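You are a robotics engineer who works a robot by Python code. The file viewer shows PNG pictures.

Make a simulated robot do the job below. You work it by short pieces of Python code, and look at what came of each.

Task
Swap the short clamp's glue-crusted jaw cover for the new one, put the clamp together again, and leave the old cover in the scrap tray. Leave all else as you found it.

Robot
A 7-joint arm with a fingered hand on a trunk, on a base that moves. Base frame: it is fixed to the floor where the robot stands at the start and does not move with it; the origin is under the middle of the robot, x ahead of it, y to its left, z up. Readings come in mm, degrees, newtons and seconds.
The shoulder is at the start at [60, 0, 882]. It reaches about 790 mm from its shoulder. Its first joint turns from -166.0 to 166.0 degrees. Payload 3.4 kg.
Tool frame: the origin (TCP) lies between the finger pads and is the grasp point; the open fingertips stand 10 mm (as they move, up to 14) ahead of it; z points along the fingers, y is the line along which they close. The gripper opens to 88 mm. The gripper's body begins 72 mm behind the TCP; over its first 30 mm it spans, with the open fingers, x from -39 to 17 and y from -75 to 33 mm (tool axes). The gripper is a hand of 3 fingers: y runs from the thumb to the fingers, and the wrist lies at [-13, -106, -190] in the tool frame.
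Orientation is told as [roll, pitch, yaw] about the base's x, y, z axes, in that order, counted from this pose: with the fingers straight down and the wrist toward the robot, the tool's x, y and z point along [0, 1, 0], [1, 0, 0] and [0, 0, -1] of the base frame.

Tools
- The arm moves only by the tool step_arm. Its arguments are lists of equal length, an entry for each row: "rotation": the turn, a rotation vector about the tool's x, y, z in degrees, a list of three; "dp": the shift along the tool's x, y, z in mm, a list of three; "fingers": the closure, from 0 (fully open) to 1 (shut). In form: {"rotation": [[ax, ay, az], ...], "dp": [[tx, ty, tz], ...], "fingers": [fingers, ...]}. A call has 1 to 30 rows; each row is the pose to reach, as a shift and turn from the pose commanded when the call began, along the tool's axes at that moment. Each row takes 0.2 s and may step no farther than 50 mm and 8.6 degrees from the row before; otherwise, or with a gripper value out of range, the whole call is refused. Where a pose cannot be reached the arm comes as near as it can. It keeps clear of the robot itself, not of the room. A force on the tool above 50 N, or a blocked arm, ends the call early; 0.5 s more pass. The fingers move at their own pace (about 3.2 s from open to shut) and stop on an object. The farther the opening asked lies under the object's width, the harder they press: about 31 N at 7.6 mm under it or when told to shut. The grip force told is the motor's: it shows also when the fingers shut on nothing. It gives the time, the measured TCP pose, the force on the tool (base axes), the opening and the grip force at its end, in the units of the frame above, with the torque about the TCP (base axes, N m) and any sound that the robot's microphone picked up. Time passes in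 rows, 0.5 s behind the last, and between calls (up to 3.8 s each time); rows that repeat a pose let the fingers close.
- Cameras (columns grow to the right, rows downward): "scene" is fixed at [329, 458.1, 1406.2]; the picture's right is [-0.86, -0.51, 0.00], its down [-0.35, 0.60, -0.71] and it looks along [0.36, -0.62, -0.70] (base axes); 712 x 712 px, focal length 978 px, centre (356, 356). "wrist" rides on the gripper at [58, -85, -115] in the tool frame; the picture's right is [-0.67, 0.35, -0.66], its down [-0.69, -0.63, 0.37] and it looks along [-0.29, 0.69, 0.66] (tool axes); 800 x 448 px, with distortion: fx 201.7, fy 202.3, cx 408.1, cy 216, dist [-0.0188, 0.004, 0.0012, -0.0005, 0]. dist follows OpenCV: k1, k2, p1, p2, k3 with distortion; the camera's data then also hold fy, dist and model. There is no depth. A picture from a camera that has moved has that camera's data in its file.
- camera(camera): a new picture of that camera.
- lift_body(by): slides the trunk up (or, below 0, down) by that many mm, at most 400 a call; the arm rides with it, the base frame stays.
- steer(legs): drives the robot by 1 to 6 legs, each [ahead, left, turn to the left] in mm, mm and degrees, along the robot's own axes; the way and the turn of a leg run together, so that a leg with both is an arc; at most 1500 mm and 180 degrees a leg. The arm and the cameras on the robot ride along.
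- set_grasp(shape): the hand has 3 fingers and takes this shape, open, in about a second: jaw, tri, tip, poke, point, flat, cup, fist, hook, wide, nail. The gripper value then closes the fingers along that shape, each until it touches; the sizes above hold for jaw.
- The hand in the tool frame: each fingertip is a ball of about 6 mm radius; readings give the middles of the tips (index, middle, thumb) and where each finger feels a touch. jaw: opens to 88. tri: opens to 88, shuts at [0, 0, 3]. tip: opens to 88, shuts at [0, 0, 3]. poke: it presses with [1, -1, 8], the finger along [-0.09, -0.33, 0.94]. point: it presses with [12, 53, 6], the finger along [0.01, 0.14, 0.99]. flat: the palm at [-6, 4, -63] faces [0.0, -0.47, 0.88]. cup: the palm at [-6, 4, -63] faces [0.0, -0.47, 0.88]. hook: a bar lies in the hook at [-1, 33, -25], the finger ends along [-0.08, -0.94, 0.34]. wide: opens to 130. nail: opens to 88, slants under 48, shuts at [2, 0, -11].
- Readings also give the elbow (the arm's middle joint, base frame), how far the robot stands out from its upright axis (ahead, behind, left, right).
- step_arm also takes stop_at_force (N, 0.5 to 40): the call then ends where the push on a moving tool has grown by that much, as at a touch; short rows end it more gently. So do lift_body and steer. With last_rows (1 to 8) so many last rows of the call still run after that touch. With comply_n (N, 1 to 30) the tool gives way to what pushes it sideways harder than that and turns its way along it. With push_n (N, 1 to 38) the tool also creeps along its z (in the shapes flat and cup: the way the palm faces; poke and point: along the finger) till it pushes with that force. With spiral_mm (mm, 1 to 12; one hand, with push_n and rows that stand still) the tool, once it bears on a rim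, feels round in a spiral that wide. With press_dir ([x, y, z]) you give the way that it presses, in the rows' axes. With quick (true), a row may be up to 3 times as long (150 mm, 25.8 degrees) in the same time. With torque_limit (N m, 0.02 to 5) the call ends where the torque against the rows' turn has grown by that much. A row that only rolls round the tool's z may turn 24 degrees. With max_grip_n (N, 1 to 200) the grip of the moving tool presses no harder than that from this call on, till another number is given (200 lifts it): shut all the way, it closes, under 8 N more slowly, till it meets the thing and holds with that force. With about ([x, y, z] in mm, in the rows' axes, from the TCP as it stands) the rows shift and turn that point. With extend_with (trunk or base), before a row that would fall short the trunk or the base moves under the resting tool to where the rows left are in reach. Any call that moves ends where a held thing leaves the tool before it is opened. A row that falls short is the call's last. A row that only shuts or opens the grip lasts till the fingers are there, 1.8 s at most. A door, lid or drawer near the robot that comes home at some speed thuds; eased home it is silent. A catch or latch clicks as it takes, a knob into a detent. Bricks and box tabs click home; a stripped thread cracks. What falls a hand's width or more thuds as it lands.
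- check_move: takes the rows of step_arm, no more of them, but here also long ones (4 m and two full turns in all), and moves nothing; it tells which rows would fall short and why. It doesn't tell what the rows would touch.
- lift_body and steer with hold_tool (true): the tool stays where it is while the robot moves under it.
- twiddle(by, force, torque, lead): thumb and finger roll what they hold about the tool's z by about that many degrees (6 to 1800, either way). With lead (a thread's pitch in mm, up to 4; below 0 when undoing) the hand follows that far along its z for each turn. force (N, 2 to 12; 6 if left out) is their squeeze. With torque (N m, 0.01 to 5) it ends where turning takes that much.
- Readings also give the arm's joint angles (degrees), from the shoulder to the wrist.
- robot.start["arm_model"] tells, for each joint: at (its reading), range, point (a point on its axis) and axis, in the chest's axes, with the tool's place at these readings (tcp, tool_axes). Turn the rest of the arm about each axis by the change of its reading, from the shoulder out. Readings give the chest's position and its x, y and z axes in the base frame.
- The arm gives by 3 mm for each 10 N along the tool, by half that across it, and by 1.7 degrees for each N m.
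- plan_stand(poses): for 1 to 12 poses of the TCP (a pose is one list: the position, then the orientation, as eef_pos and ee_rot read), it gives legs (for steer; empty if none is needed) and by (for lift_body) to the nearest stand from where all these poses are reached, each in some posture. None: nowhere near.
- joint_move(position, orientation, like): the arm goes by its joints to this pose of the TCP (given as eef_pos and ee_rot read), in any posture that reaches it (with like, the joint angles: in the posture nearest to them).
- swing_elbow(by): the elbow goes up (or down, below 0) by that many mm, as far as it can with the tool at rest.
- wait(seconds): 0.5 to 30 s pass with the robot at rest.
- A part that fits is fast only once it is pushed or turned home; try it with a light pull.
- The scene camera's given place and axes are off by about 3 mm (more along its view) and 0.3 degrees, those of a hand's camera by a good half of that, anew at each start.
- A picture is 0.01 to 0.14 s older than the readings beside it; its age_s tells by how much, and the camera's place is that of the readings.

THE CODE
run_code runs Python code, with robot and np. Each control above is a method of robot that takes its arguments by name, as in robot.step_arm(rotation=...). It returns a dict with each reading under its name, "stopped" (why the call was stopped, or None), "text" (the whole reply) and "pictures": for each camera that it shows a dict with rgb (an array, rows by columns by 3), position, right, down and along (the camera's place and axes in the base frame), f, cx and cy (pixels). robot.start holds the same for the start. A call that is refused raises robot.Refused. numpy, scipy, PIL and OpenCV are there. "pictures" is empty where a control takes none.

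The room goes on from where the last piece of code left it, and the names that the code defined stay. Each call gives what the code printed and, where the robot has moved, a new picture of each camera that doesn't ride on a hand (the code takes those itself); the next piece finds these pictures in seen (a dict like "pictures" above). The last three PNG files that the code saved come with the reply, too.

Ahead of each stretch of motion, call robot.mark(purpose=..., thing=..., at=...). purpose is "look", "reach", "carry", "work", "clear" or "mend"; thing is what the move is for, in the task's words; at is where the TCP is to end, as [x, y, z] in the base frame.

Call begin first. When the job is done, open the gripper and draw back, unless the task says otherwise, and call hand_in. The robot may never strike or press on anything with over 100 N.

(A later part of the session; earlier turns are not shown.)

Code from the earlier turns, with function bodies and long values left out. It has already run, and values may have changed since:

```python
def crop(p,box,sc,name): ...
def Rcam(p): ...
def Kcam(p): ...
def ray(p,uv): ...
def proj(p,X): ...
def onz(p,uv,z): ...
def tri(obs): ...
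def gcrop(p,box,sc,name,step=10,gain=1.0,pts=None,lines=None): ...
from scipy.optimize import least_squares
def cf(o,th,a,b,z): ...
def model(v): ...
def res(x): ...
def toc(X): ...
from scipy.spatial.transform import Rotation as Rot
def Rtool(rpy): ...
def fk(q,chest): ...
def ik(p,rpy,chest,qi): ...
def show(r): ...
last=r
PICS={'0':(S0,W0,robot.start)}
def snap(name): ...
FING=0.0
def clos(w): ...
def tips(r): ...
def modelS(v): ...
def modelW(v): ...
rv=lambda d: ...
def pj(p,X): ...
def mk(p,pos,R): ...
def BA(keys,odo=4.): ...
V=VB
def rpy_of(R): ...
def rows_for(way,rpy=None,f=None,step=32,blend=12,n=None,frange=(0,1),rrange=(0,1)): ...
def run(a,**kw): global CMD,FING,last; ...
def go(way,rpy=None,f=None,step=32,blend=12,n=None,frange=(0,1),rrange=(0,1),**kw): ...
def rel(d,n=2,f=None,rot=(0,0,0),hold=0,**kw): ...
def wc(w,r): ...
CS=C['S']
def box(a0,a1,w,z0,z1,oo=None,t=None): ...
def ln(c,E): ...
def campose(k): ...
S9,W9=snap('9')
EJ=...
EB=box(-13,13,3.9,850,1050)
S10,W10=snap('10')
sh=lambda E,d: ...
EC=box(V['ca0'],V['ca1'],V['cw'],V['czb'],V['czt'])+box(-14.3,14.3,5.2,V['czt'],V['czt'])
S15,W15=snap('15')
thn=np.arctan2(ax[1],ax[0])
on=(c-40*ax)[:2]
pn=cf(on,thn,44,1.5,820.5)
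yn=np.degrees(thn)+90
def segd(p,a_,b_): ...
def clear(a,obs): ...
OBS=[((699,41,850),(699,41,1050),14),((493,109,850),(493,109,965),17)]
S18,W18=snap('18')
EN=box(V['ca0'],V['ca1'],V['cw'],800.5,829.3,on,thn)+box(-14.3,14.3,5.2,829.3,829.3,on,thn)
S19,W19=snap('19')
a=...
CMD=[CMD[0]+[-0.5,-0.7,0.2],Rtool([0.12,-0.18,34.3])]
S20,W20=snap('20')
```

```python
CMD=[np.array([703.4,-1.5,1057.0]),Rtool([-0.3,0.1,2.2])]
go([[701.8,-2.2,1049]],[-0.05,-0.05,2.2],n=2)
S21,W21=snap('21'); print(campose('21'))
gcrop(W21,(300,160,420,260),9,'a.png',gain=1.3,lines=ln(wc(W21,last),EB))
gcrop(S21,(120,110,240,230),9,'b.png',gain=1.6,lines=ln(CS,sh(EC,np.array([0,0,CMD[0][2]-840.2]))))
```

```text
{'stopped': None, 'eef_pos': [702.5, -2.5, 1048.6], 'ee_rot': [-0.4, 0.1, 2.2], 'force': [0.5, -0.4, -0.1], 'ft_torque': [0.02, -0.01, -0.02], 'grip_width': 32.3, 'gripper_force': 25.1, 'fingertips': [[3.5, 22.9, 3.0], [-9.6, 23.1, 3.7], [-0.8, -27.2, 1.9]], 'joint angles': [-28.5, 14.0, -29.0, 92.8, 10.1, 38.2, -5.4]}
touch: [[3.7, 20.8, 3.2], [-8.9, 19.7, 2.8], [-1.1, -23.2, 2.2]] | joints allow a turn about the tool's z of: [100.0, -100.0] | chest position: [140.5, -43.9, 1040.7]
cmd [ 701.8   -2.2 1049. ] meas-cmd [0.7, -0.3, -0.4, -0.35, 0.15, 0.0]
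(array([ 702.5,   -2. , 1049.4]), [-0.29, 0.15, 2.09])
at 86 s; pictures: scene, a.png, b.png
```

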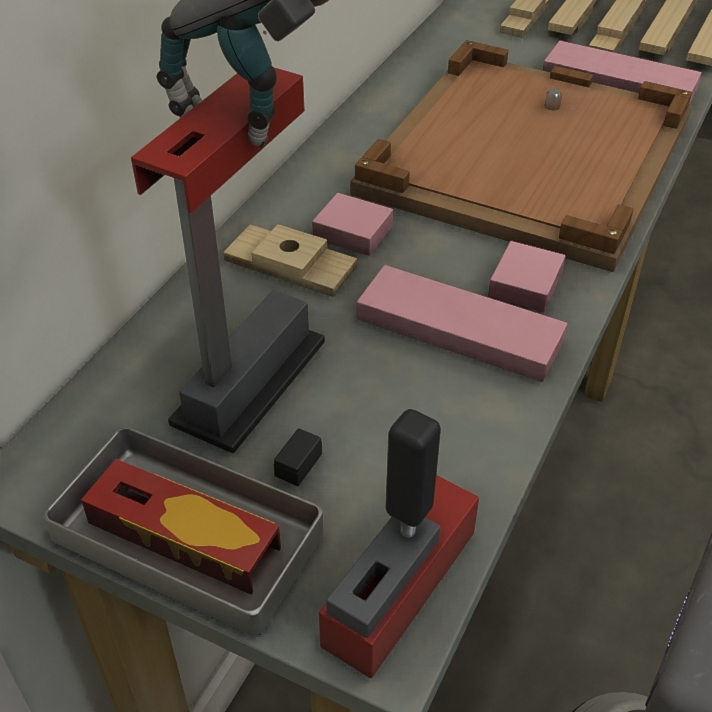

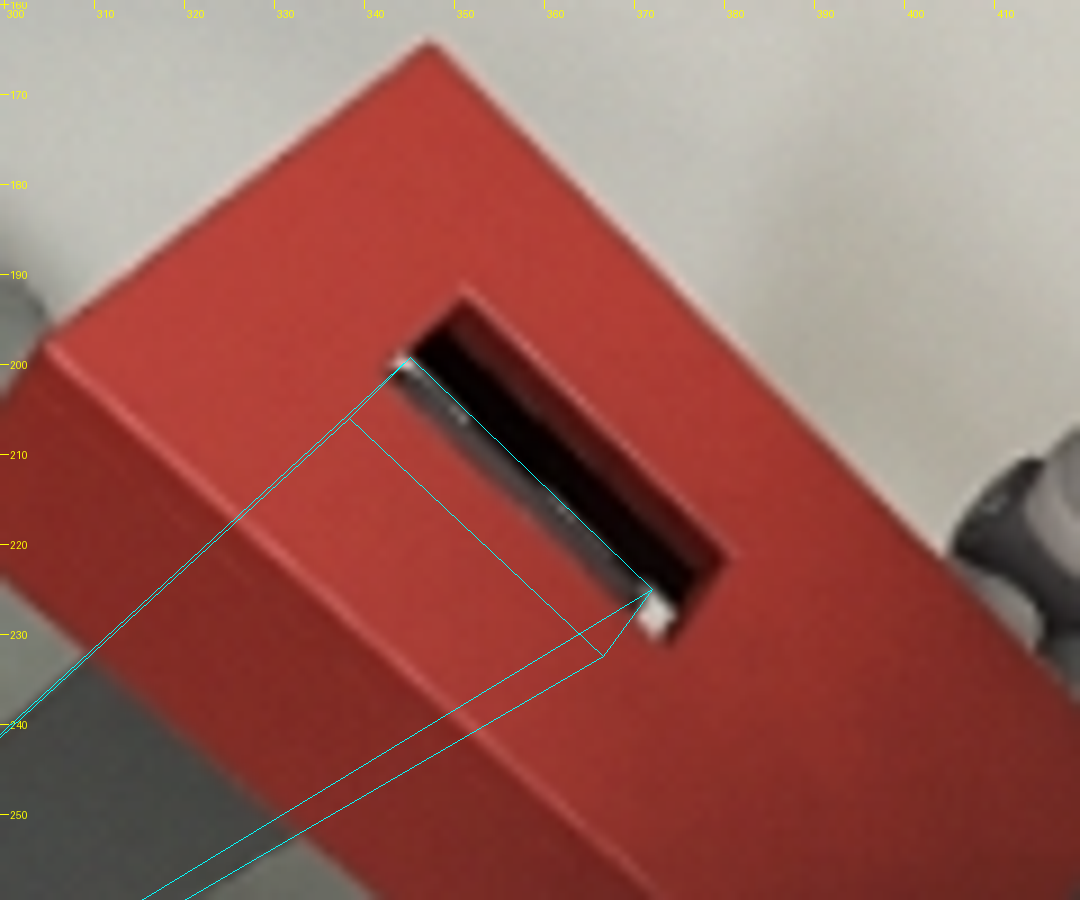

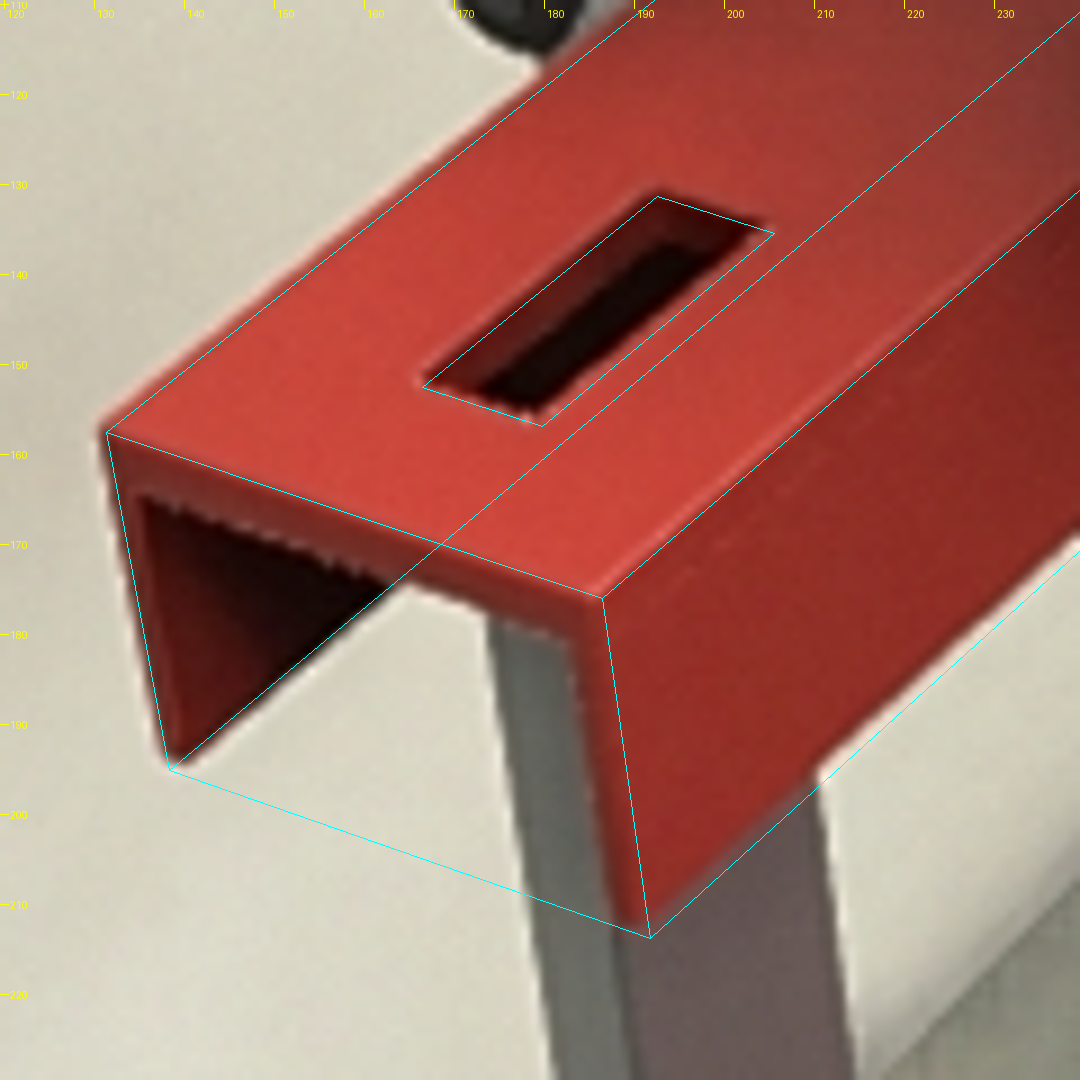

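```python
rel([-0.4,0,-14],n=6,stop_at_force=2.5)
if not last['stopped']: rel([0,0,870-CMD[0][2]],n=24,stop_at_force=4)
S22,W22=snap('22'); print(campose('22'))
EF=box(V['ca0'],V['ca1'],17.5,810,845.5)
gcrop(W22,(260,130,520,370),4.5,'a.png',gain=1.3,lines=ln(wc(W22,last),sh(EC,np.array([0,0,CMD[0][2]-840.2]))))
gcrop(S22,(150,240,340,460),5.5,'b.png',gain=1.6,lines=ln(CS,sh(EC,np.array([0,0,CMD[0][2]-840.2]))))
```

```text
{'stopped': None, 'eef_pos': [701.9, -0.3, 1035.5], 'ee_rot': [-0.3, 0.1, 2.1], 'force': [0.5, -1.0, -0.8], 'ft_torque': [0.02, -0.02, -0.08], 'grip_width': 31.4, 'gripper_force': 25.1, 'fingertips': [[5.5, 22.5, 2.6], [-9.6, 23.1, 3.7], [-0.8, -27.2, 1.9]], 'joint angles': [-28.4, 14.5, -28.6, 94.8, 10.4, 35.7, -5.5]}
touch: [[7.1, 20.1, 3.5], [-9.5, 20.3, 2.8], [-0.9, -23.1, 1.8]] | joints allow a turn about the tool's z of: [110.0, -100.0] | chest position: [140.7, -44.1, 1040.7]
cmd [ 701.4   -2.2 1035. ] meas-cmd [0.5, 1.9, 0.5, -0.25, 0.15, -0.1]
{'stopped': None, 'eef_pos': [701.3, 0.0, 869.7], 'ee_rot': [-0.3, 0.1, 2.1], 'force': [-0.1, -0.7, -1.1], 'ft_torque': [0.02, -0.03, 0.03], 'grip_width': 31.4, 'gripper_force': 24.8, 'fingertips': [[5.5, 22.5, 2.6], [-9.6, 23.1, 3.7], [0.3, -26.7, 2.1]], 'joint angles': [-14.2, 28.7, -12.3, 106.8, 23.8, 8.9, -18.9]}
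touch: [[6.4, 19.5, 2.5], [-8.8, 19.9, 2.8], [-0.2, -23.2, 1.9]] | joints allow a turn about the tool's z of: [130.0, -120.0] | chest position: [140.6, -44.1, 1040.7]
cmd [701.4  -2.2 870. ] meas-cmd [-0.1, 2.2, -0.3, -0.25, 0.15, -0.1]
(array([701.1,  -0.9, 869.4]), [-0.22, 0.12, 2.12])
at 96 s; pictures: scene, a.png, b.png
```

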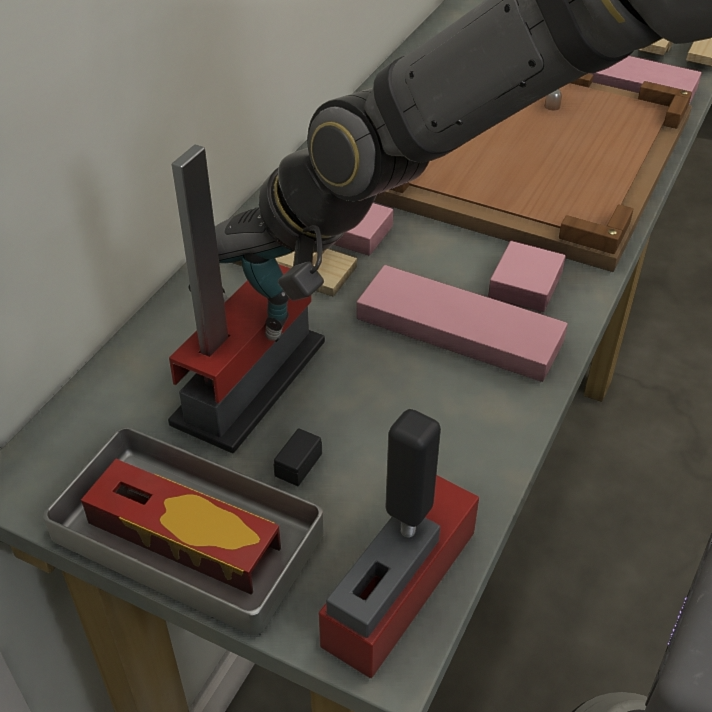

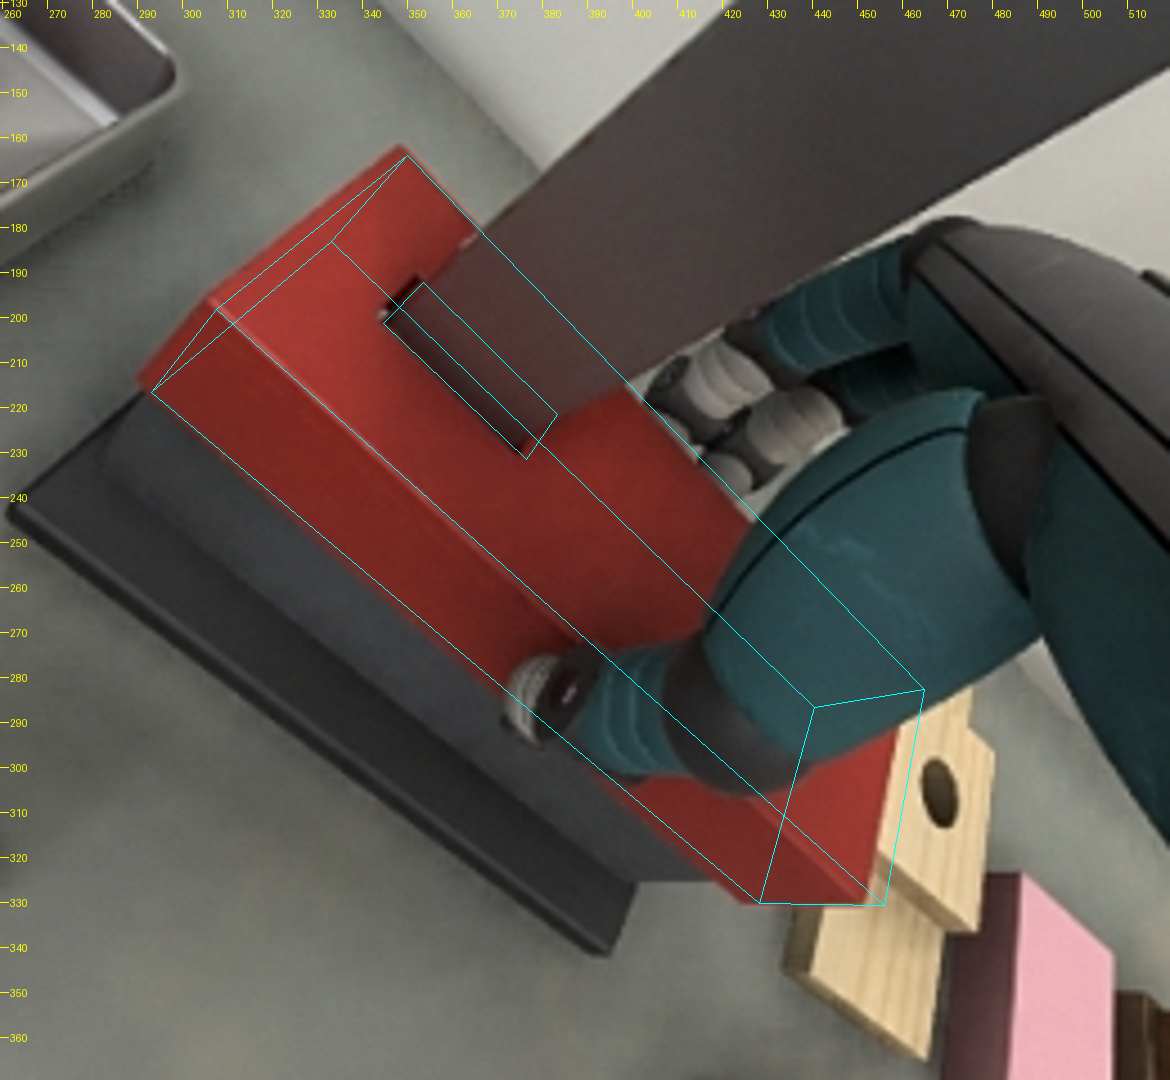

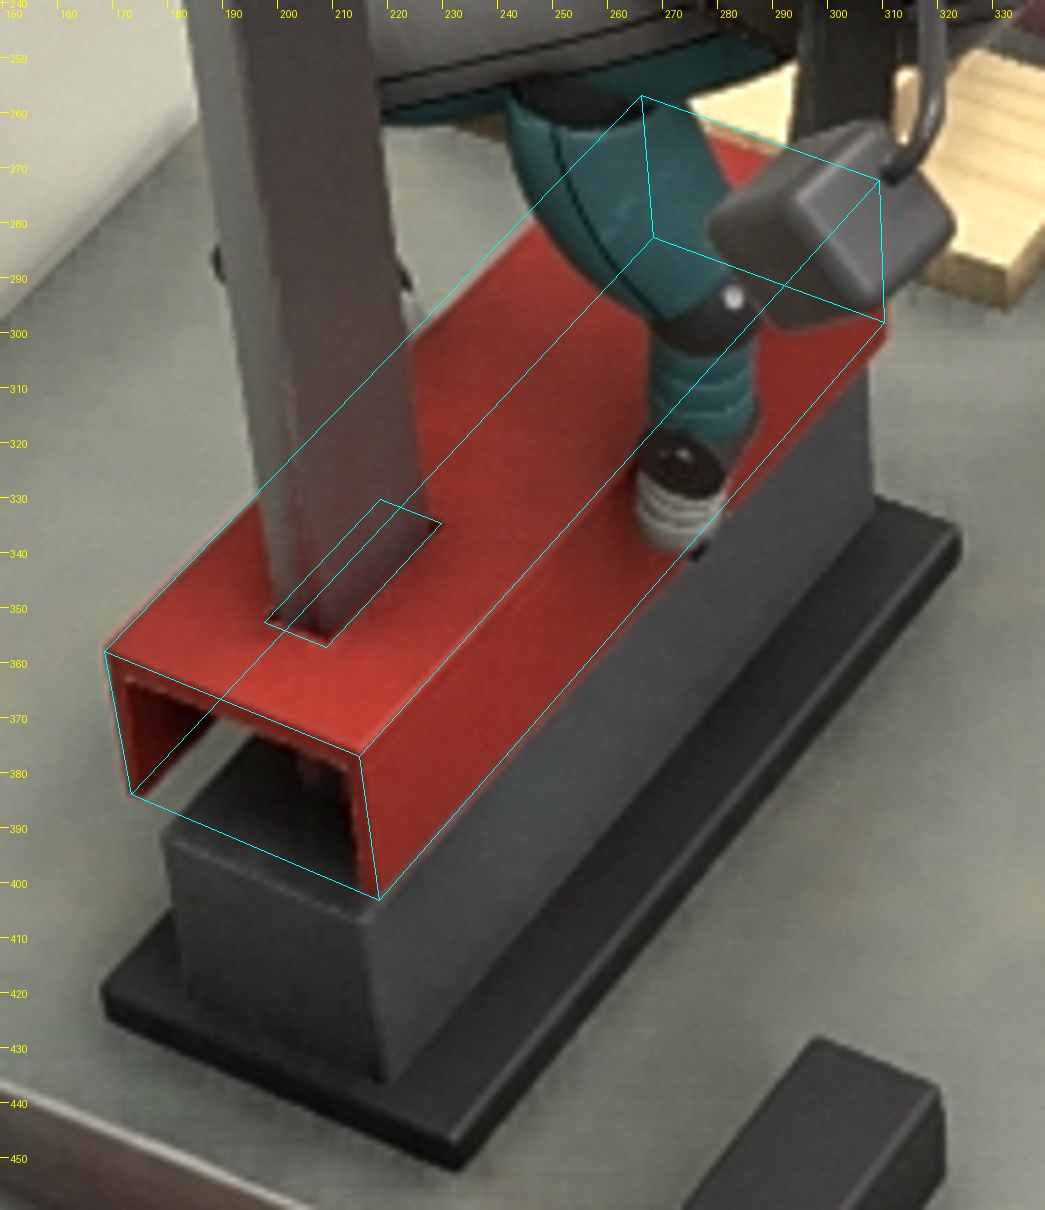

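```python
def relpath(D,f=None,rot=None,**kw):
    D=np.array(D,float); f=FING if f is None else f; rot=np.zeros_like(D) if rot is None else np.array(rot,float)
    return run(dict(rotation=(rot@CMD[1]).tolist(),dp=(D@CMD[1]).tolist(),fingers=[f]*len(D)),**kw)
relpath([[0.6,-1.4,-z] for z in (1.5,3.5,6,9,13,17,21,24,27,29,31,33)],stop_at_force=4)
S23,W23=snap('23'); print(campose('23'))
gcrop(W23,(260,130,520,370),4.5,'a.png',gain=1.3,lines=ln(wc(W23,last),EC))
gcrop(S23,(150,240,340,460),5.5,'b.png',gain=1.6,lines=ln(CS,EC))
```

```text
{'stopped': "stopped in row 12: the force on the tool changed by as much as was asked; the commanded pose now lies on the row's line, as far along as the tool got", 'eef_pos': [700.6, -1.5, 841.0], 'ee_rot': [-0.3, 0.1, 2.2], 'force': [1.2, 0.5, 1.3], 'ft_torque': [-0.03, -0.06, 0.06], 'grip_width': 31.4, 'gripper_force': 24.9, 'fingertips': [[3.7, 22.9, 3.0], [-9.6, 23.1, 3.7], [0.3, -26.7, 2.1]], 'joint angles': [-9.5, 32.6, -6.9, 106.7, 24.4, 4.4, -21.0]}
touch: [[3.8, 20.3, 3.1], [-8.7, 20.6, 3.1], [0.6, -24.2, 2.1]] | joints allow a turn about the tool's z of: [130.0, -120.0] | chest position: [140.5, -43.9, 1040.7] | stopped in row 12: the force on the tool changed by as much as was asked; the commanded pose now lies on the row's line, as far along as the tool got
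cmd [702.   -3.6 837. ] meas-cmd [-1.4, 2.1, 4.0, -0.25, 0.15, 0.0]
z resynced
(array([702. ,  -1.1, 840.6]), [-0.23, -0.06, 2.36])
at 99 s; pictures: scene, a.png, b.png
```

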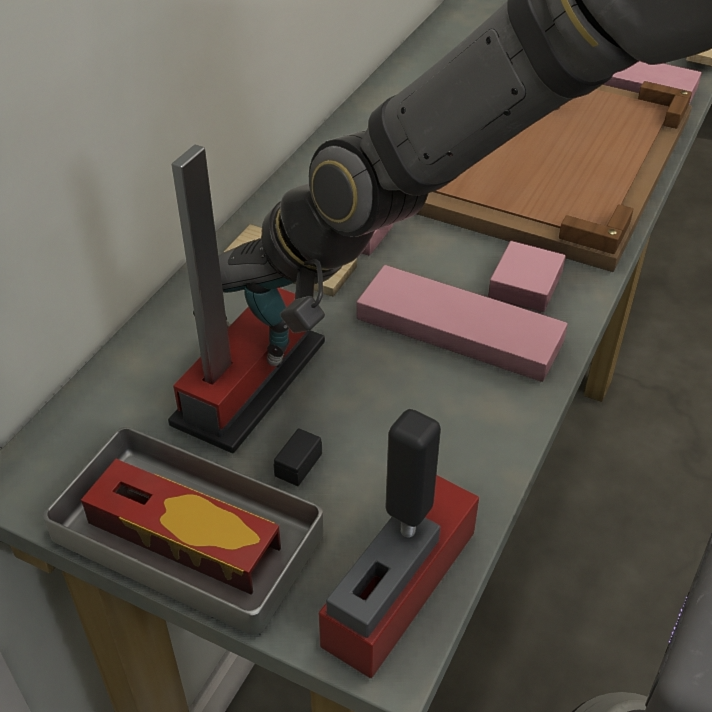

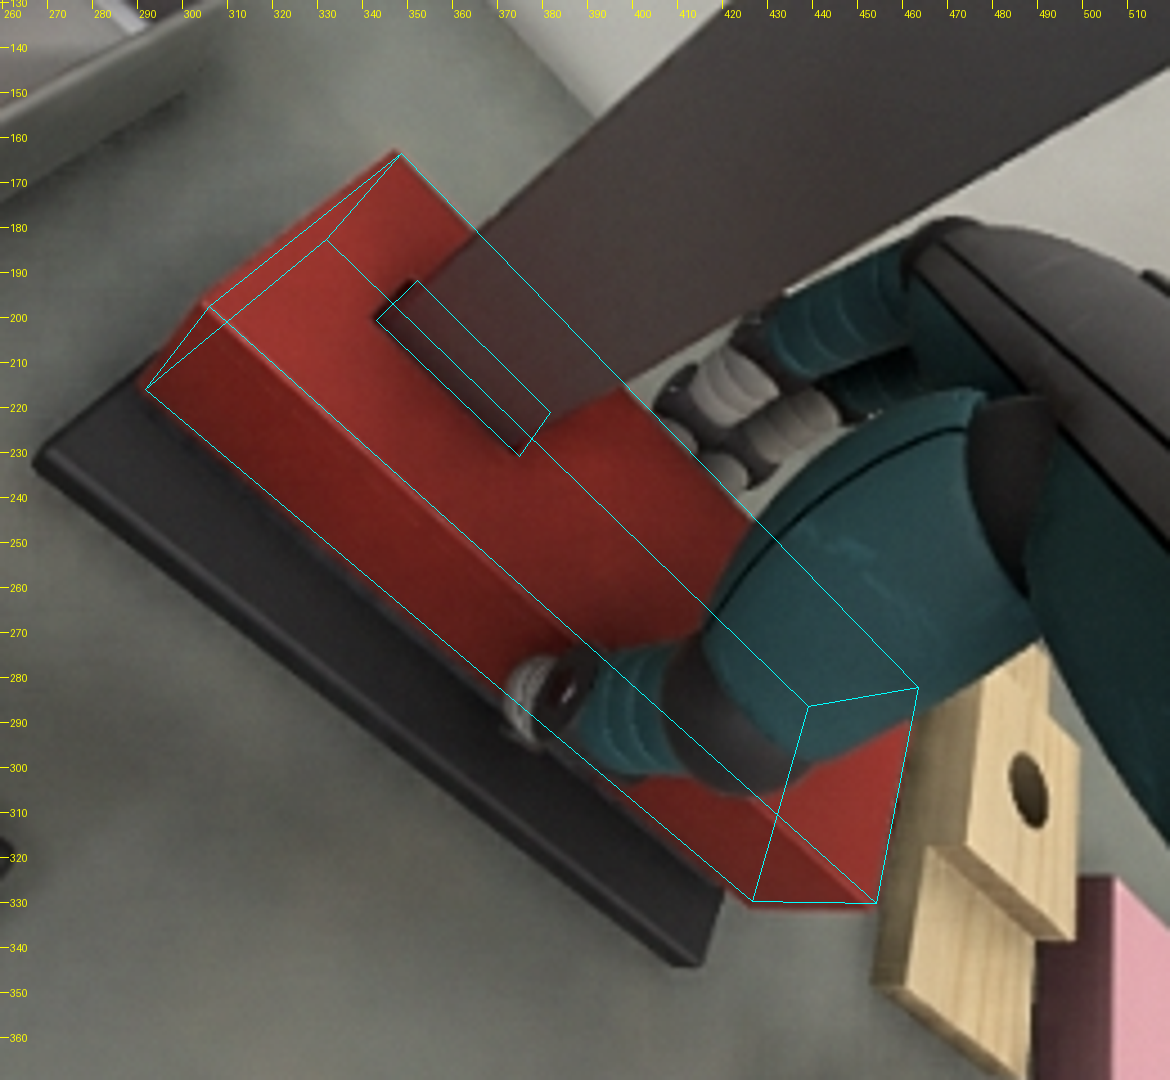

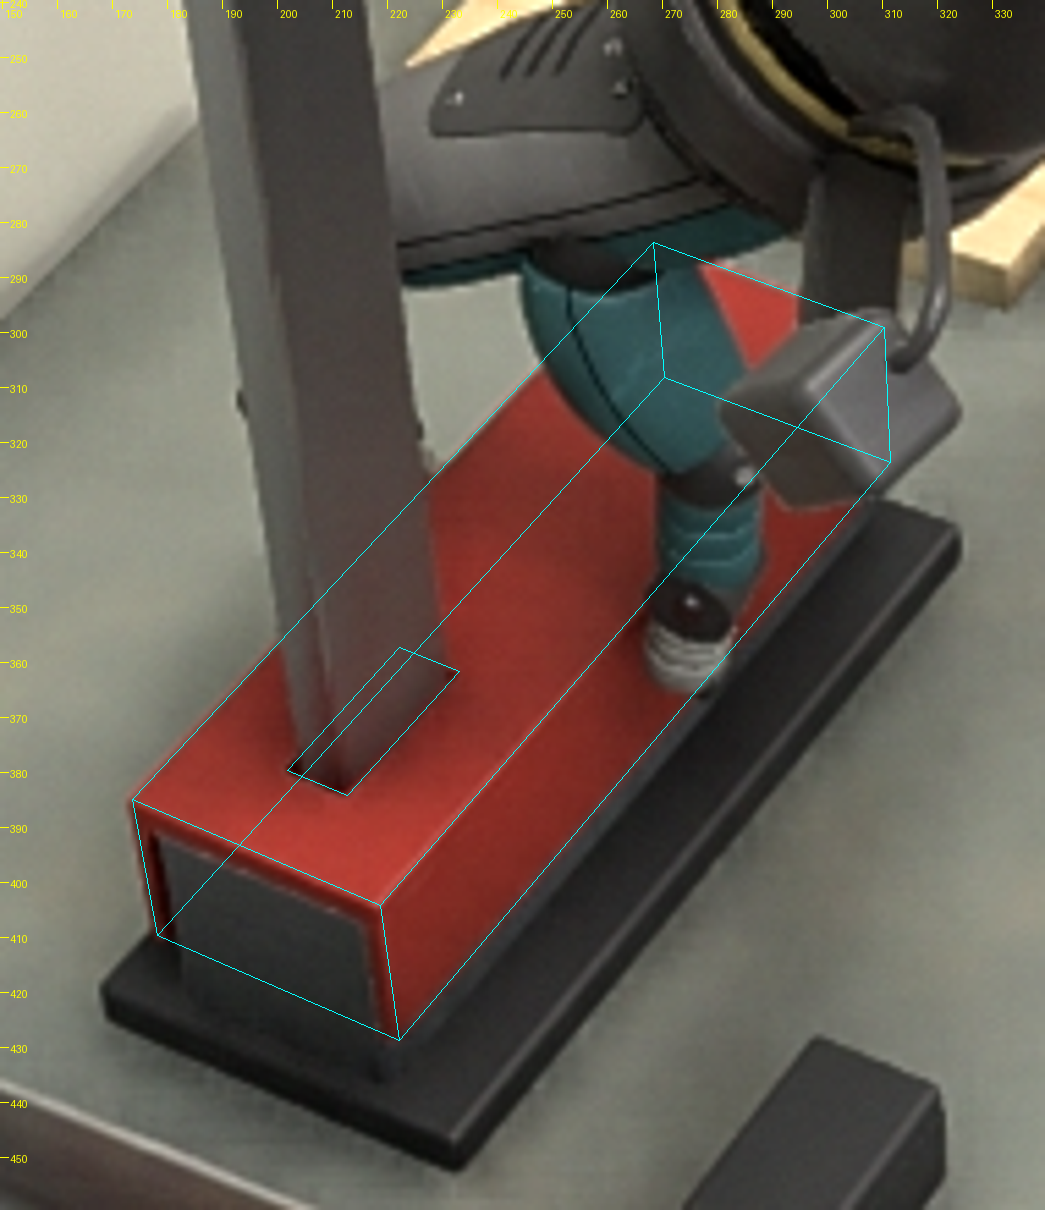

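```python
CMD=[np.array([701.5,-1.4,840.7]),Rtool([-0.2,0.03,2.25])]
robot.mark(purpose='clear',thing="the new jaw cover",at=[701.5,-1.4,841])
rel([0,0,0],n=1,f=clos(60))
a=rows_for([[701.5,-4,905],[600,-6,1000],[494,109.5,1015],[494,109.5,982]],[0,0,-5.7],f=clos(50),step=42,blend=14,rrange=(0.3,0.8),frange=(0.3,0.7))
ck=robot.check_move(**a)['text']; print(clear(a,OBS),ck)
if ck.startswith('every'):
    robot.mark(purpose='reach',thing="the short clamp's sliding jaw",at=[494,109.5,942])
    run(a)
S24,W24=snap('24'); print(campose('24'))
gcrop(S24,(310,400,490,690),4,'b.png',gain=1.6)
gcrop(W24,(220,150,460,350),5,'a.png',gain=1.5)
gcrop(S24,(150,240,340,460),4,'c.png',gain=1.6,lines=ln(CS,EC))
```

```text
{'stopped': None, 'eef_pos': [701.2, -1.3, 839.6], 'ee_rot': [-0.3, 0.1, 2.2], 'force': [-0.8, -0.2, 0.0], 'ft_torque': [-0.01, 0.03, 0.02], 'grip_width': 60.9, 'gripper_force': 0.0, 'fingertips': [[5.0, 34.7, 3.8], [-9.0, 35.4, 2.9], [-0.2, -37.1, 3.0]], 'joint angles': [-9.7, 32.7, -7.2, 106.7, 24.5, 4.4, -20.8]}
mean force: [0.26, 0.1, 0.81] | joints allow a turn about the tool's z of: [130.0, -120.0] | chest position: [140.6, -44.0, 1040.7]
cmd [701.5  -1.4 840.7] meas-cmd [-0.3, 0.1, -1.1, -0.1, 0.07, -0.05]
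[[ -6.  -5.  -4.  -3.   3.   8.  25.  42.  60.  84. 111. 133. 141. 142.
  142.]
 [ 70.  72.  77.  82.  80.  84.  97.  93.  60.  33.  22.  25.  19.  12.
    9.]] every row is in reach
fingertips at the last pose, as now bent (base frame): [[530.0, 110.0, 980.0], [528.0, 96.0, 980.0], [458.0, 113.0, 980.0]]
{'stopped': None, 'eef_pos': [494.0, 109.7, 982.8], 'ee_rot': [0.1, -0.2, -6.0], 'force': [0.0, -0.4, -0.4], 'ft_torque': [-0.01, -0.01, 0.0], 'grip_width': 49.7, 'gripper_force': 0.0, 'fingertips': [[5.2, 30.9, 4.6], [-9.5, 30.8, 3.2], [-0.3, -32.1, 2.9]], 'joint angles': [-37.8, -17.2, 1.0, 137.7, -41.8, 39.3, 73.4]}
joints allow a turn about the tool's z of: [170.0, -240.0] | chest position: [140.0, -43.9, 1040.7]
cmd [494.  109.5 982. ] meas-cmd [0.0, 0.2, 0.8, 0.1, -0.2, -0.3]
(array([494.1, 110.3, 983.4]), [0.13, -0.2, -6.0])
at 105 s; pictures: scene, b.png, a.png, c.png
```

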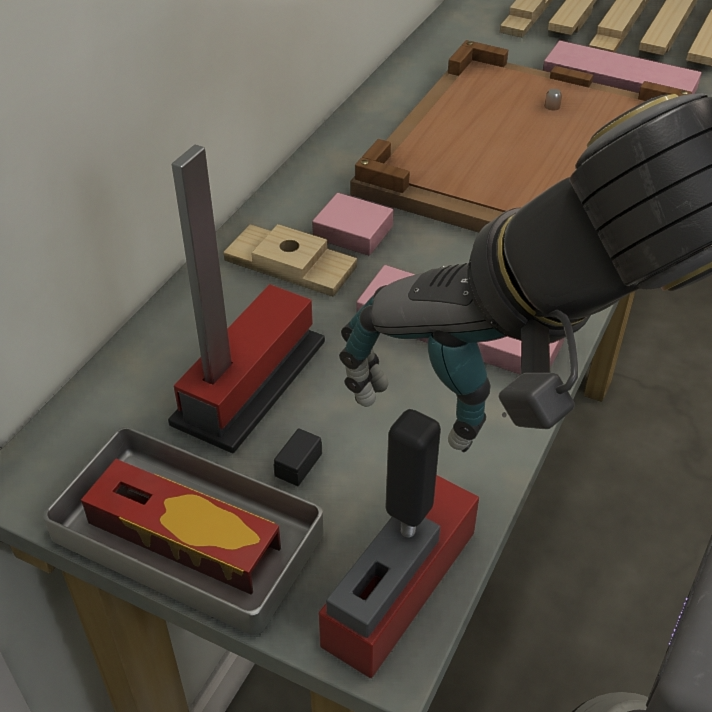

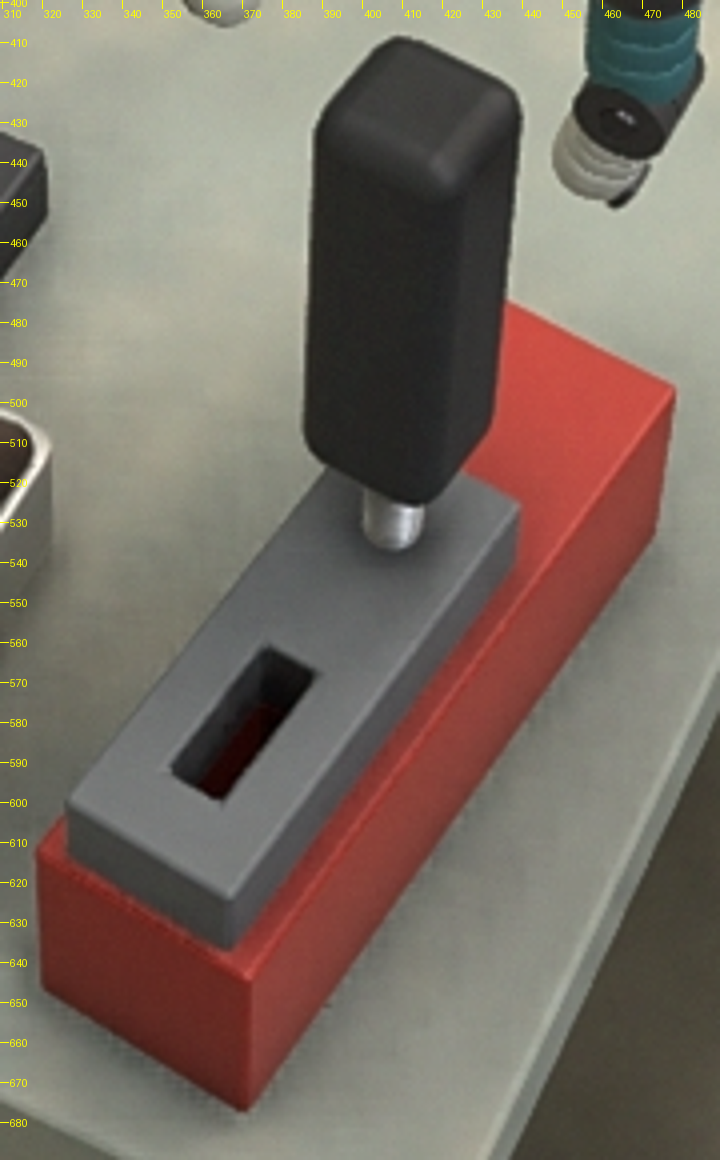

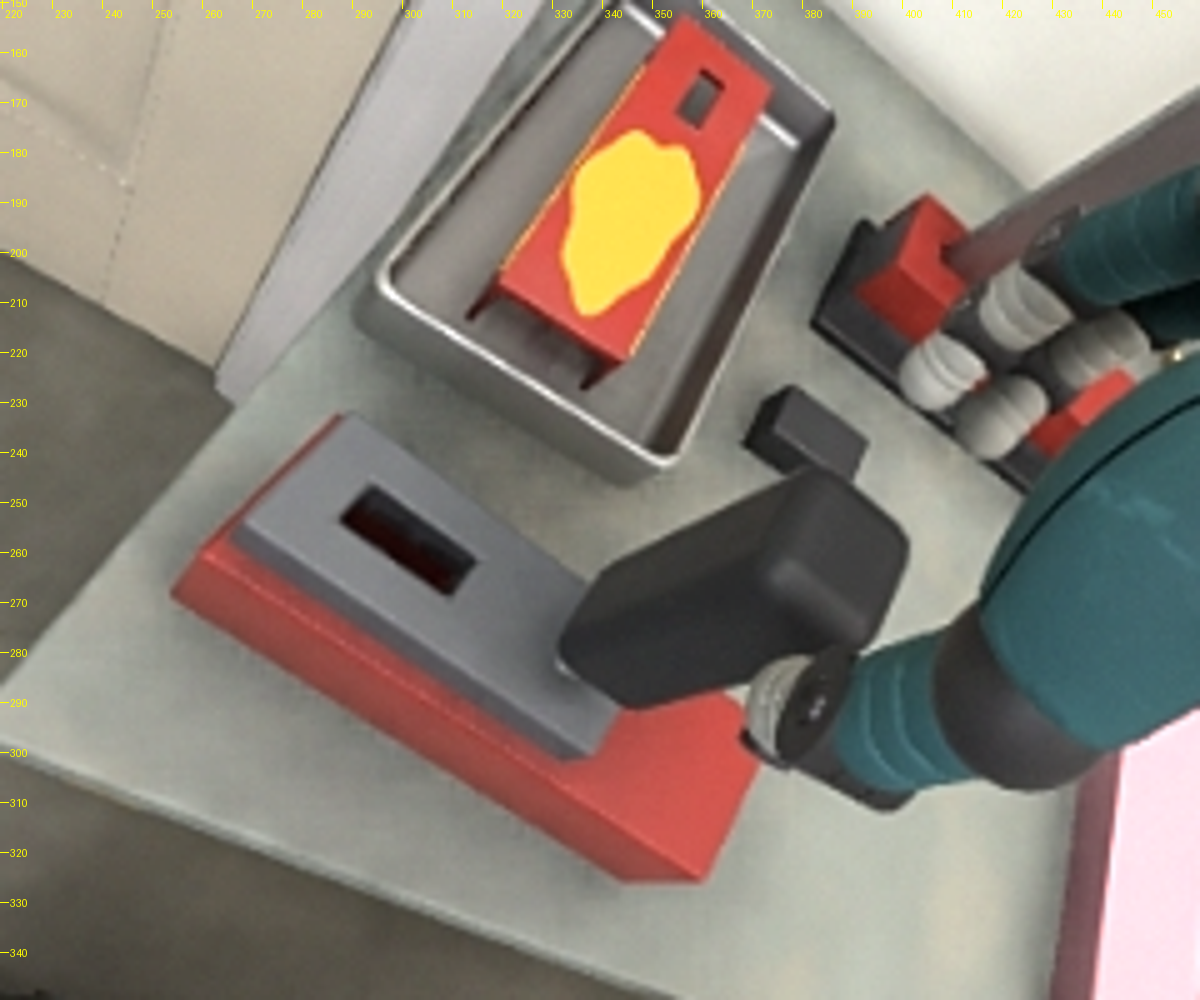

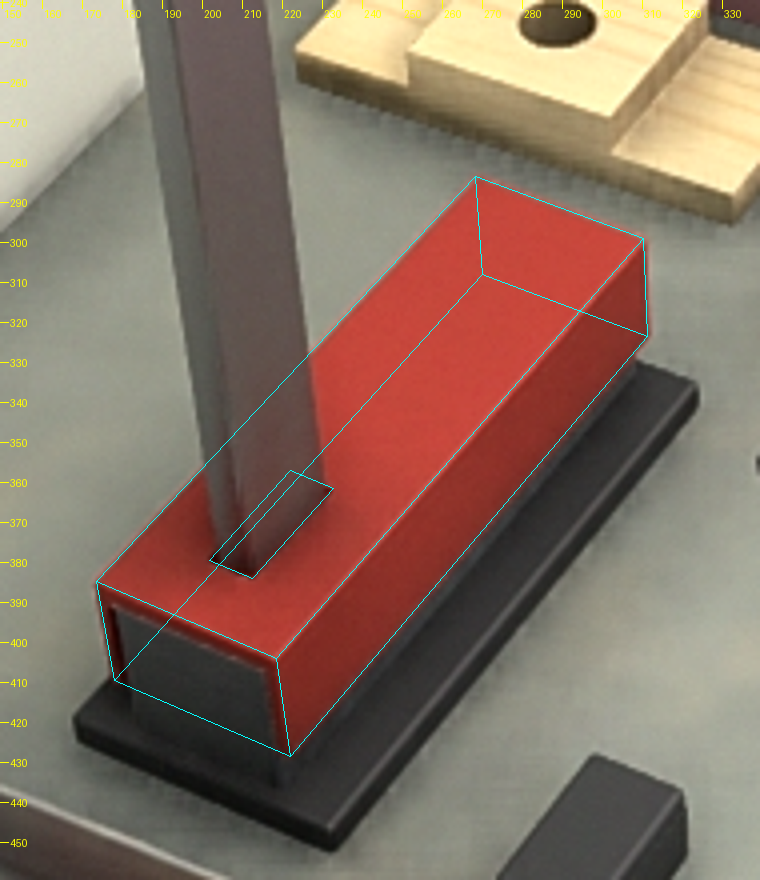

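```python
from scipy.ndimage import map_coordinates, gaussian_filter
a0,a1,jw,g0,g1,gw=[V[k] for k in('ca0','ca1','jw','ga0','ga1','gw')]; h1=V['jzt']-V['czt']; h2=V['gzt']-V['czt']; sl,sw=14.3,5.2
slot=[((-sl,-sw,h2),(sl,-sw,h2)),((-sl,sw,h2),(sl,sw,h2)),((-sl,-sw,h2),(-sl,sw,h2)),((sl,-sw,h2),(sl,sw,h2))]
JS=[((a0,-jw,0),(a1,-jw,0)),((a0,-jw,0),(a0,jw,0)),((a0,jw,0),(a0,jw,h1)),((a1,-jw,0),(a1,-jw,h1)),((a1,-jw,h1),(a1,5,h1)),((g0,-gw,h1),(g1,-gw,h1)),((g0,-gw,h1),(g0,gw,h1)),((g0,gw,h2),(g1-10,gw,h2))]+slot
JW=[((a0,-jw,0),(a1,-jw,0)),((a0,-jw,0),(a0,-jw,h1)),((a1,-jw,0),(a1,-jw,h1)),((a1,-jw,h1),(a1,5,h1)),((g0,-gw,h1),(g1,-gw,h1)),((g0,gw,h2),(g1-25,gw,h2)),((a0,-jw,h1),(a0,jw,h1)),((g1,-gw,h2),(g1,-3,h2))]+slot
def efit(obs,p,R,srch=(4,2.5,1.5,1.5),prior=None,draw=None):
    p=np.array(p,float);R=np.array(R)
    for sr in srch:
        M=[]
        for cam,img,E in obs:
            im=gaussian_filter(np.asarray(img['rgb'],float),(0.5,0.5,0))
            for u,v in E:
                u=np.array(u);v=np.array(v); q=pj(cam,np.array([p+R@u,p+R@v])); Lp=np.linalg.norm(q[1]-q[0]); n=int(np.clip(Lp/2.5,3,25))
                d=(q[1]-q[0])/Lp; nn=np.array([-d[1],d[0]])
                for t in np.linspace(.15,.85,n):
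                    X=u+t*(v-u); c=pj(cam,p+R@X)[0]; s=np.arange(-sr,sr+.01,.1); pts=c+s[:,None]*nn
                    if pts.min()<2 or pts[:,1].max()>im.shape[0]-3: continue
                    sm=lambda P:np.stack([map_coordinates(im[...,k],[P[:,1],P[:,0]],order=1) for k in range(3)],1)
                    g=np.linalg.norm(sum(sm(pts+.7*nn+w*d)-sm(pts-.7*nn+w*d) for w in(-1,0,1))/3,axis=1); i=g.argmax()
                    if 0<i<len(s)-1 and g[i]>6: M.append((cam,X,pts[i],nn))
        def f(x):
            Rx=rv(x[3:])@R; e=[(pj(c,p+x[:3]+Rx@X)[0]-q)@nn for c,X,q,nn in M]
            return np.r_[e,prior(p+x[:3],Rx) if prior else []]
        r=least_squares(f,np.zeros(6),loss='soft_l1',f_scale=.4); p=p+r.x[:3]; R=rv(r.x[3:])@R
    print('fit',np.round(p,2).tolist(),np.round(Rot.from_matrix(R@rv([0,0,90])).as_euler('xyz',degrees=True),2).tolist(),'rms %.2f'%np.sqrt(np.mean(r.fun**2)),len(M))
    return p,R
wcs=lambda k:wc(PICS[k][1],PICS[k][2])
def jobs(k): return [(CS,PICS[k][0],JS),(wcs(k),PICS[k][1],JW)]
for k,z in (('10',1029.5),('11',1063.5)): efit(jobs(k),[699.2,40.8,z],rv([0,0,-88.2]))
pJ,RJ=efit(jobs('24'),[494,153,800],rv([0,0,-94]),srch=(6,4,2.5,1.5))
print(pJ+RJ@[44.7,1.0,143.5])
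```

```text
fit [696.68, 42.96, 1033.39] [0.3, -0.83, 3.14] rms 0.43 308
fit [697.71, 39.83, 1064.84] [-0.83, -0.46, 2.8] rms 0.45 348
fit [495.28, 152.82, 798.88] [-0.35, 0.28, -3.72] rms 0.60 328
[494.1 109.  942.6]
at 105 s; pictures: none, as the robot has not moved
```

```python
CMD=[np.array([494.0,109.9,982.9]),Rtool([0.1,-0.18,-5.95])]
go([[494.0,109.3,943]],[0.1,-0.1,-5.0],step=16)
rel([0,0,0],n=1,f=1.0,hold=2,max_grip_n=31)
S25,W25=snap('25'); print(campose('25'))
gcrop(W25,(240,190,420,350),6,'a.png',gain=1.5,lines=ln(wcs('9'),EJ))
T_=lambda E,p,R:[(p+R@np.array(u),p+R@np.array(v)) for u,v in E]
p10,R10=efit(jobs('10'),[699.2,40.8,1029.5],rv([0,0,-87.5]),srch=(2.5,1.5,1.5))
gcrop(W10,(240,190,420,350),6,'b.png',gain=1.5,lines=ln(wcs('10'),T_(JW,p10,R10)))
gcrop(S10,(120,30,320,220),5,'c.png',gain=1.5,lines=ln(CS,T_(JS,p10,R10)))
efit([(CS,S9,JS[:-4]),(wcs('9'),W9,JW[1:-4])],[699.2,40.8,849.4],rv([0,0,-88.2]),srch=(1.5,1.5))
```

```text
{'stopped': None, 'eef_pos': [492.8, 107.8, 942.1], 'ee_rot': [0.2, 0.0, -5.2], 'force': [-0.8, -0.9, -1.0], 'ft_torque': [0.01, -0.02, 0.02], 'grip_width': 49.7, 'gripper_force': 0.1, 'fingertips': [[5.2, 30.9, 4.6], [-9.5, 30.8, 3.2], [-0.3, -32.1, 2.9]], 'joint angles': [-34.8, -12.6, 3.1, 141.9, -49.5, 31.7, 82.2]}
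joints allow a turn about the tool's z of: [180.0, -20.0] | chest position: [140.0, -43.8, 1040.7]
cmd [494.  109.3 943. ] meas-cmd [-1.2, -1.5, -0.9, 0.1, 0.1, -0.2]
{'stopped': None, 'eef_pos': [493.2, 107.3, 942.0], 'ee_rot': [0.2, -0.1, -5.3], 'force': [0.0, -1.3, 0.6], 'ft_torque': [0.01, -0.02, 0.01], 'grip_width': 16.7, 'gripper_force': 30.6, 'fingertips': [[3.8, 14.2, 3.4], [-8.2, 15.0, 3.0], [-0.4, -17.5, 2.6]], 'joint angles': [-34.8, -12.6, 3.1, 142.0, -49.6, 31.7, 82.4]}
mean force: [0.31, -0.17, 0.16] | touch: [[4.3, 11.5, 3.0], [-8.4, 11.6, 3.3], [-0.4, -14.5, 1.4]] | joints allow a turn about the tool's z of: [180.0, -20.0] | chest position: [140.1, -44.0, 1040.7]
cmd [494.  109.3 943. ] meas-cmd [-0.8, -2.0, -1.0, 0.1, 0.0, -0.3]
(array([493.6, 107.5, 941.7]), [0.31, -0.04, -5.15])
fit [696.77, 42.9, 1033.3] [0.19, -0.86, 3.11] rms 0.44 308
fit [697.81, 41.37, 849.72] [-0.12, 0.43, 1.81] rms 0.43 205
at 108 s; pictures: scene, a.png, b.png, c.png
```

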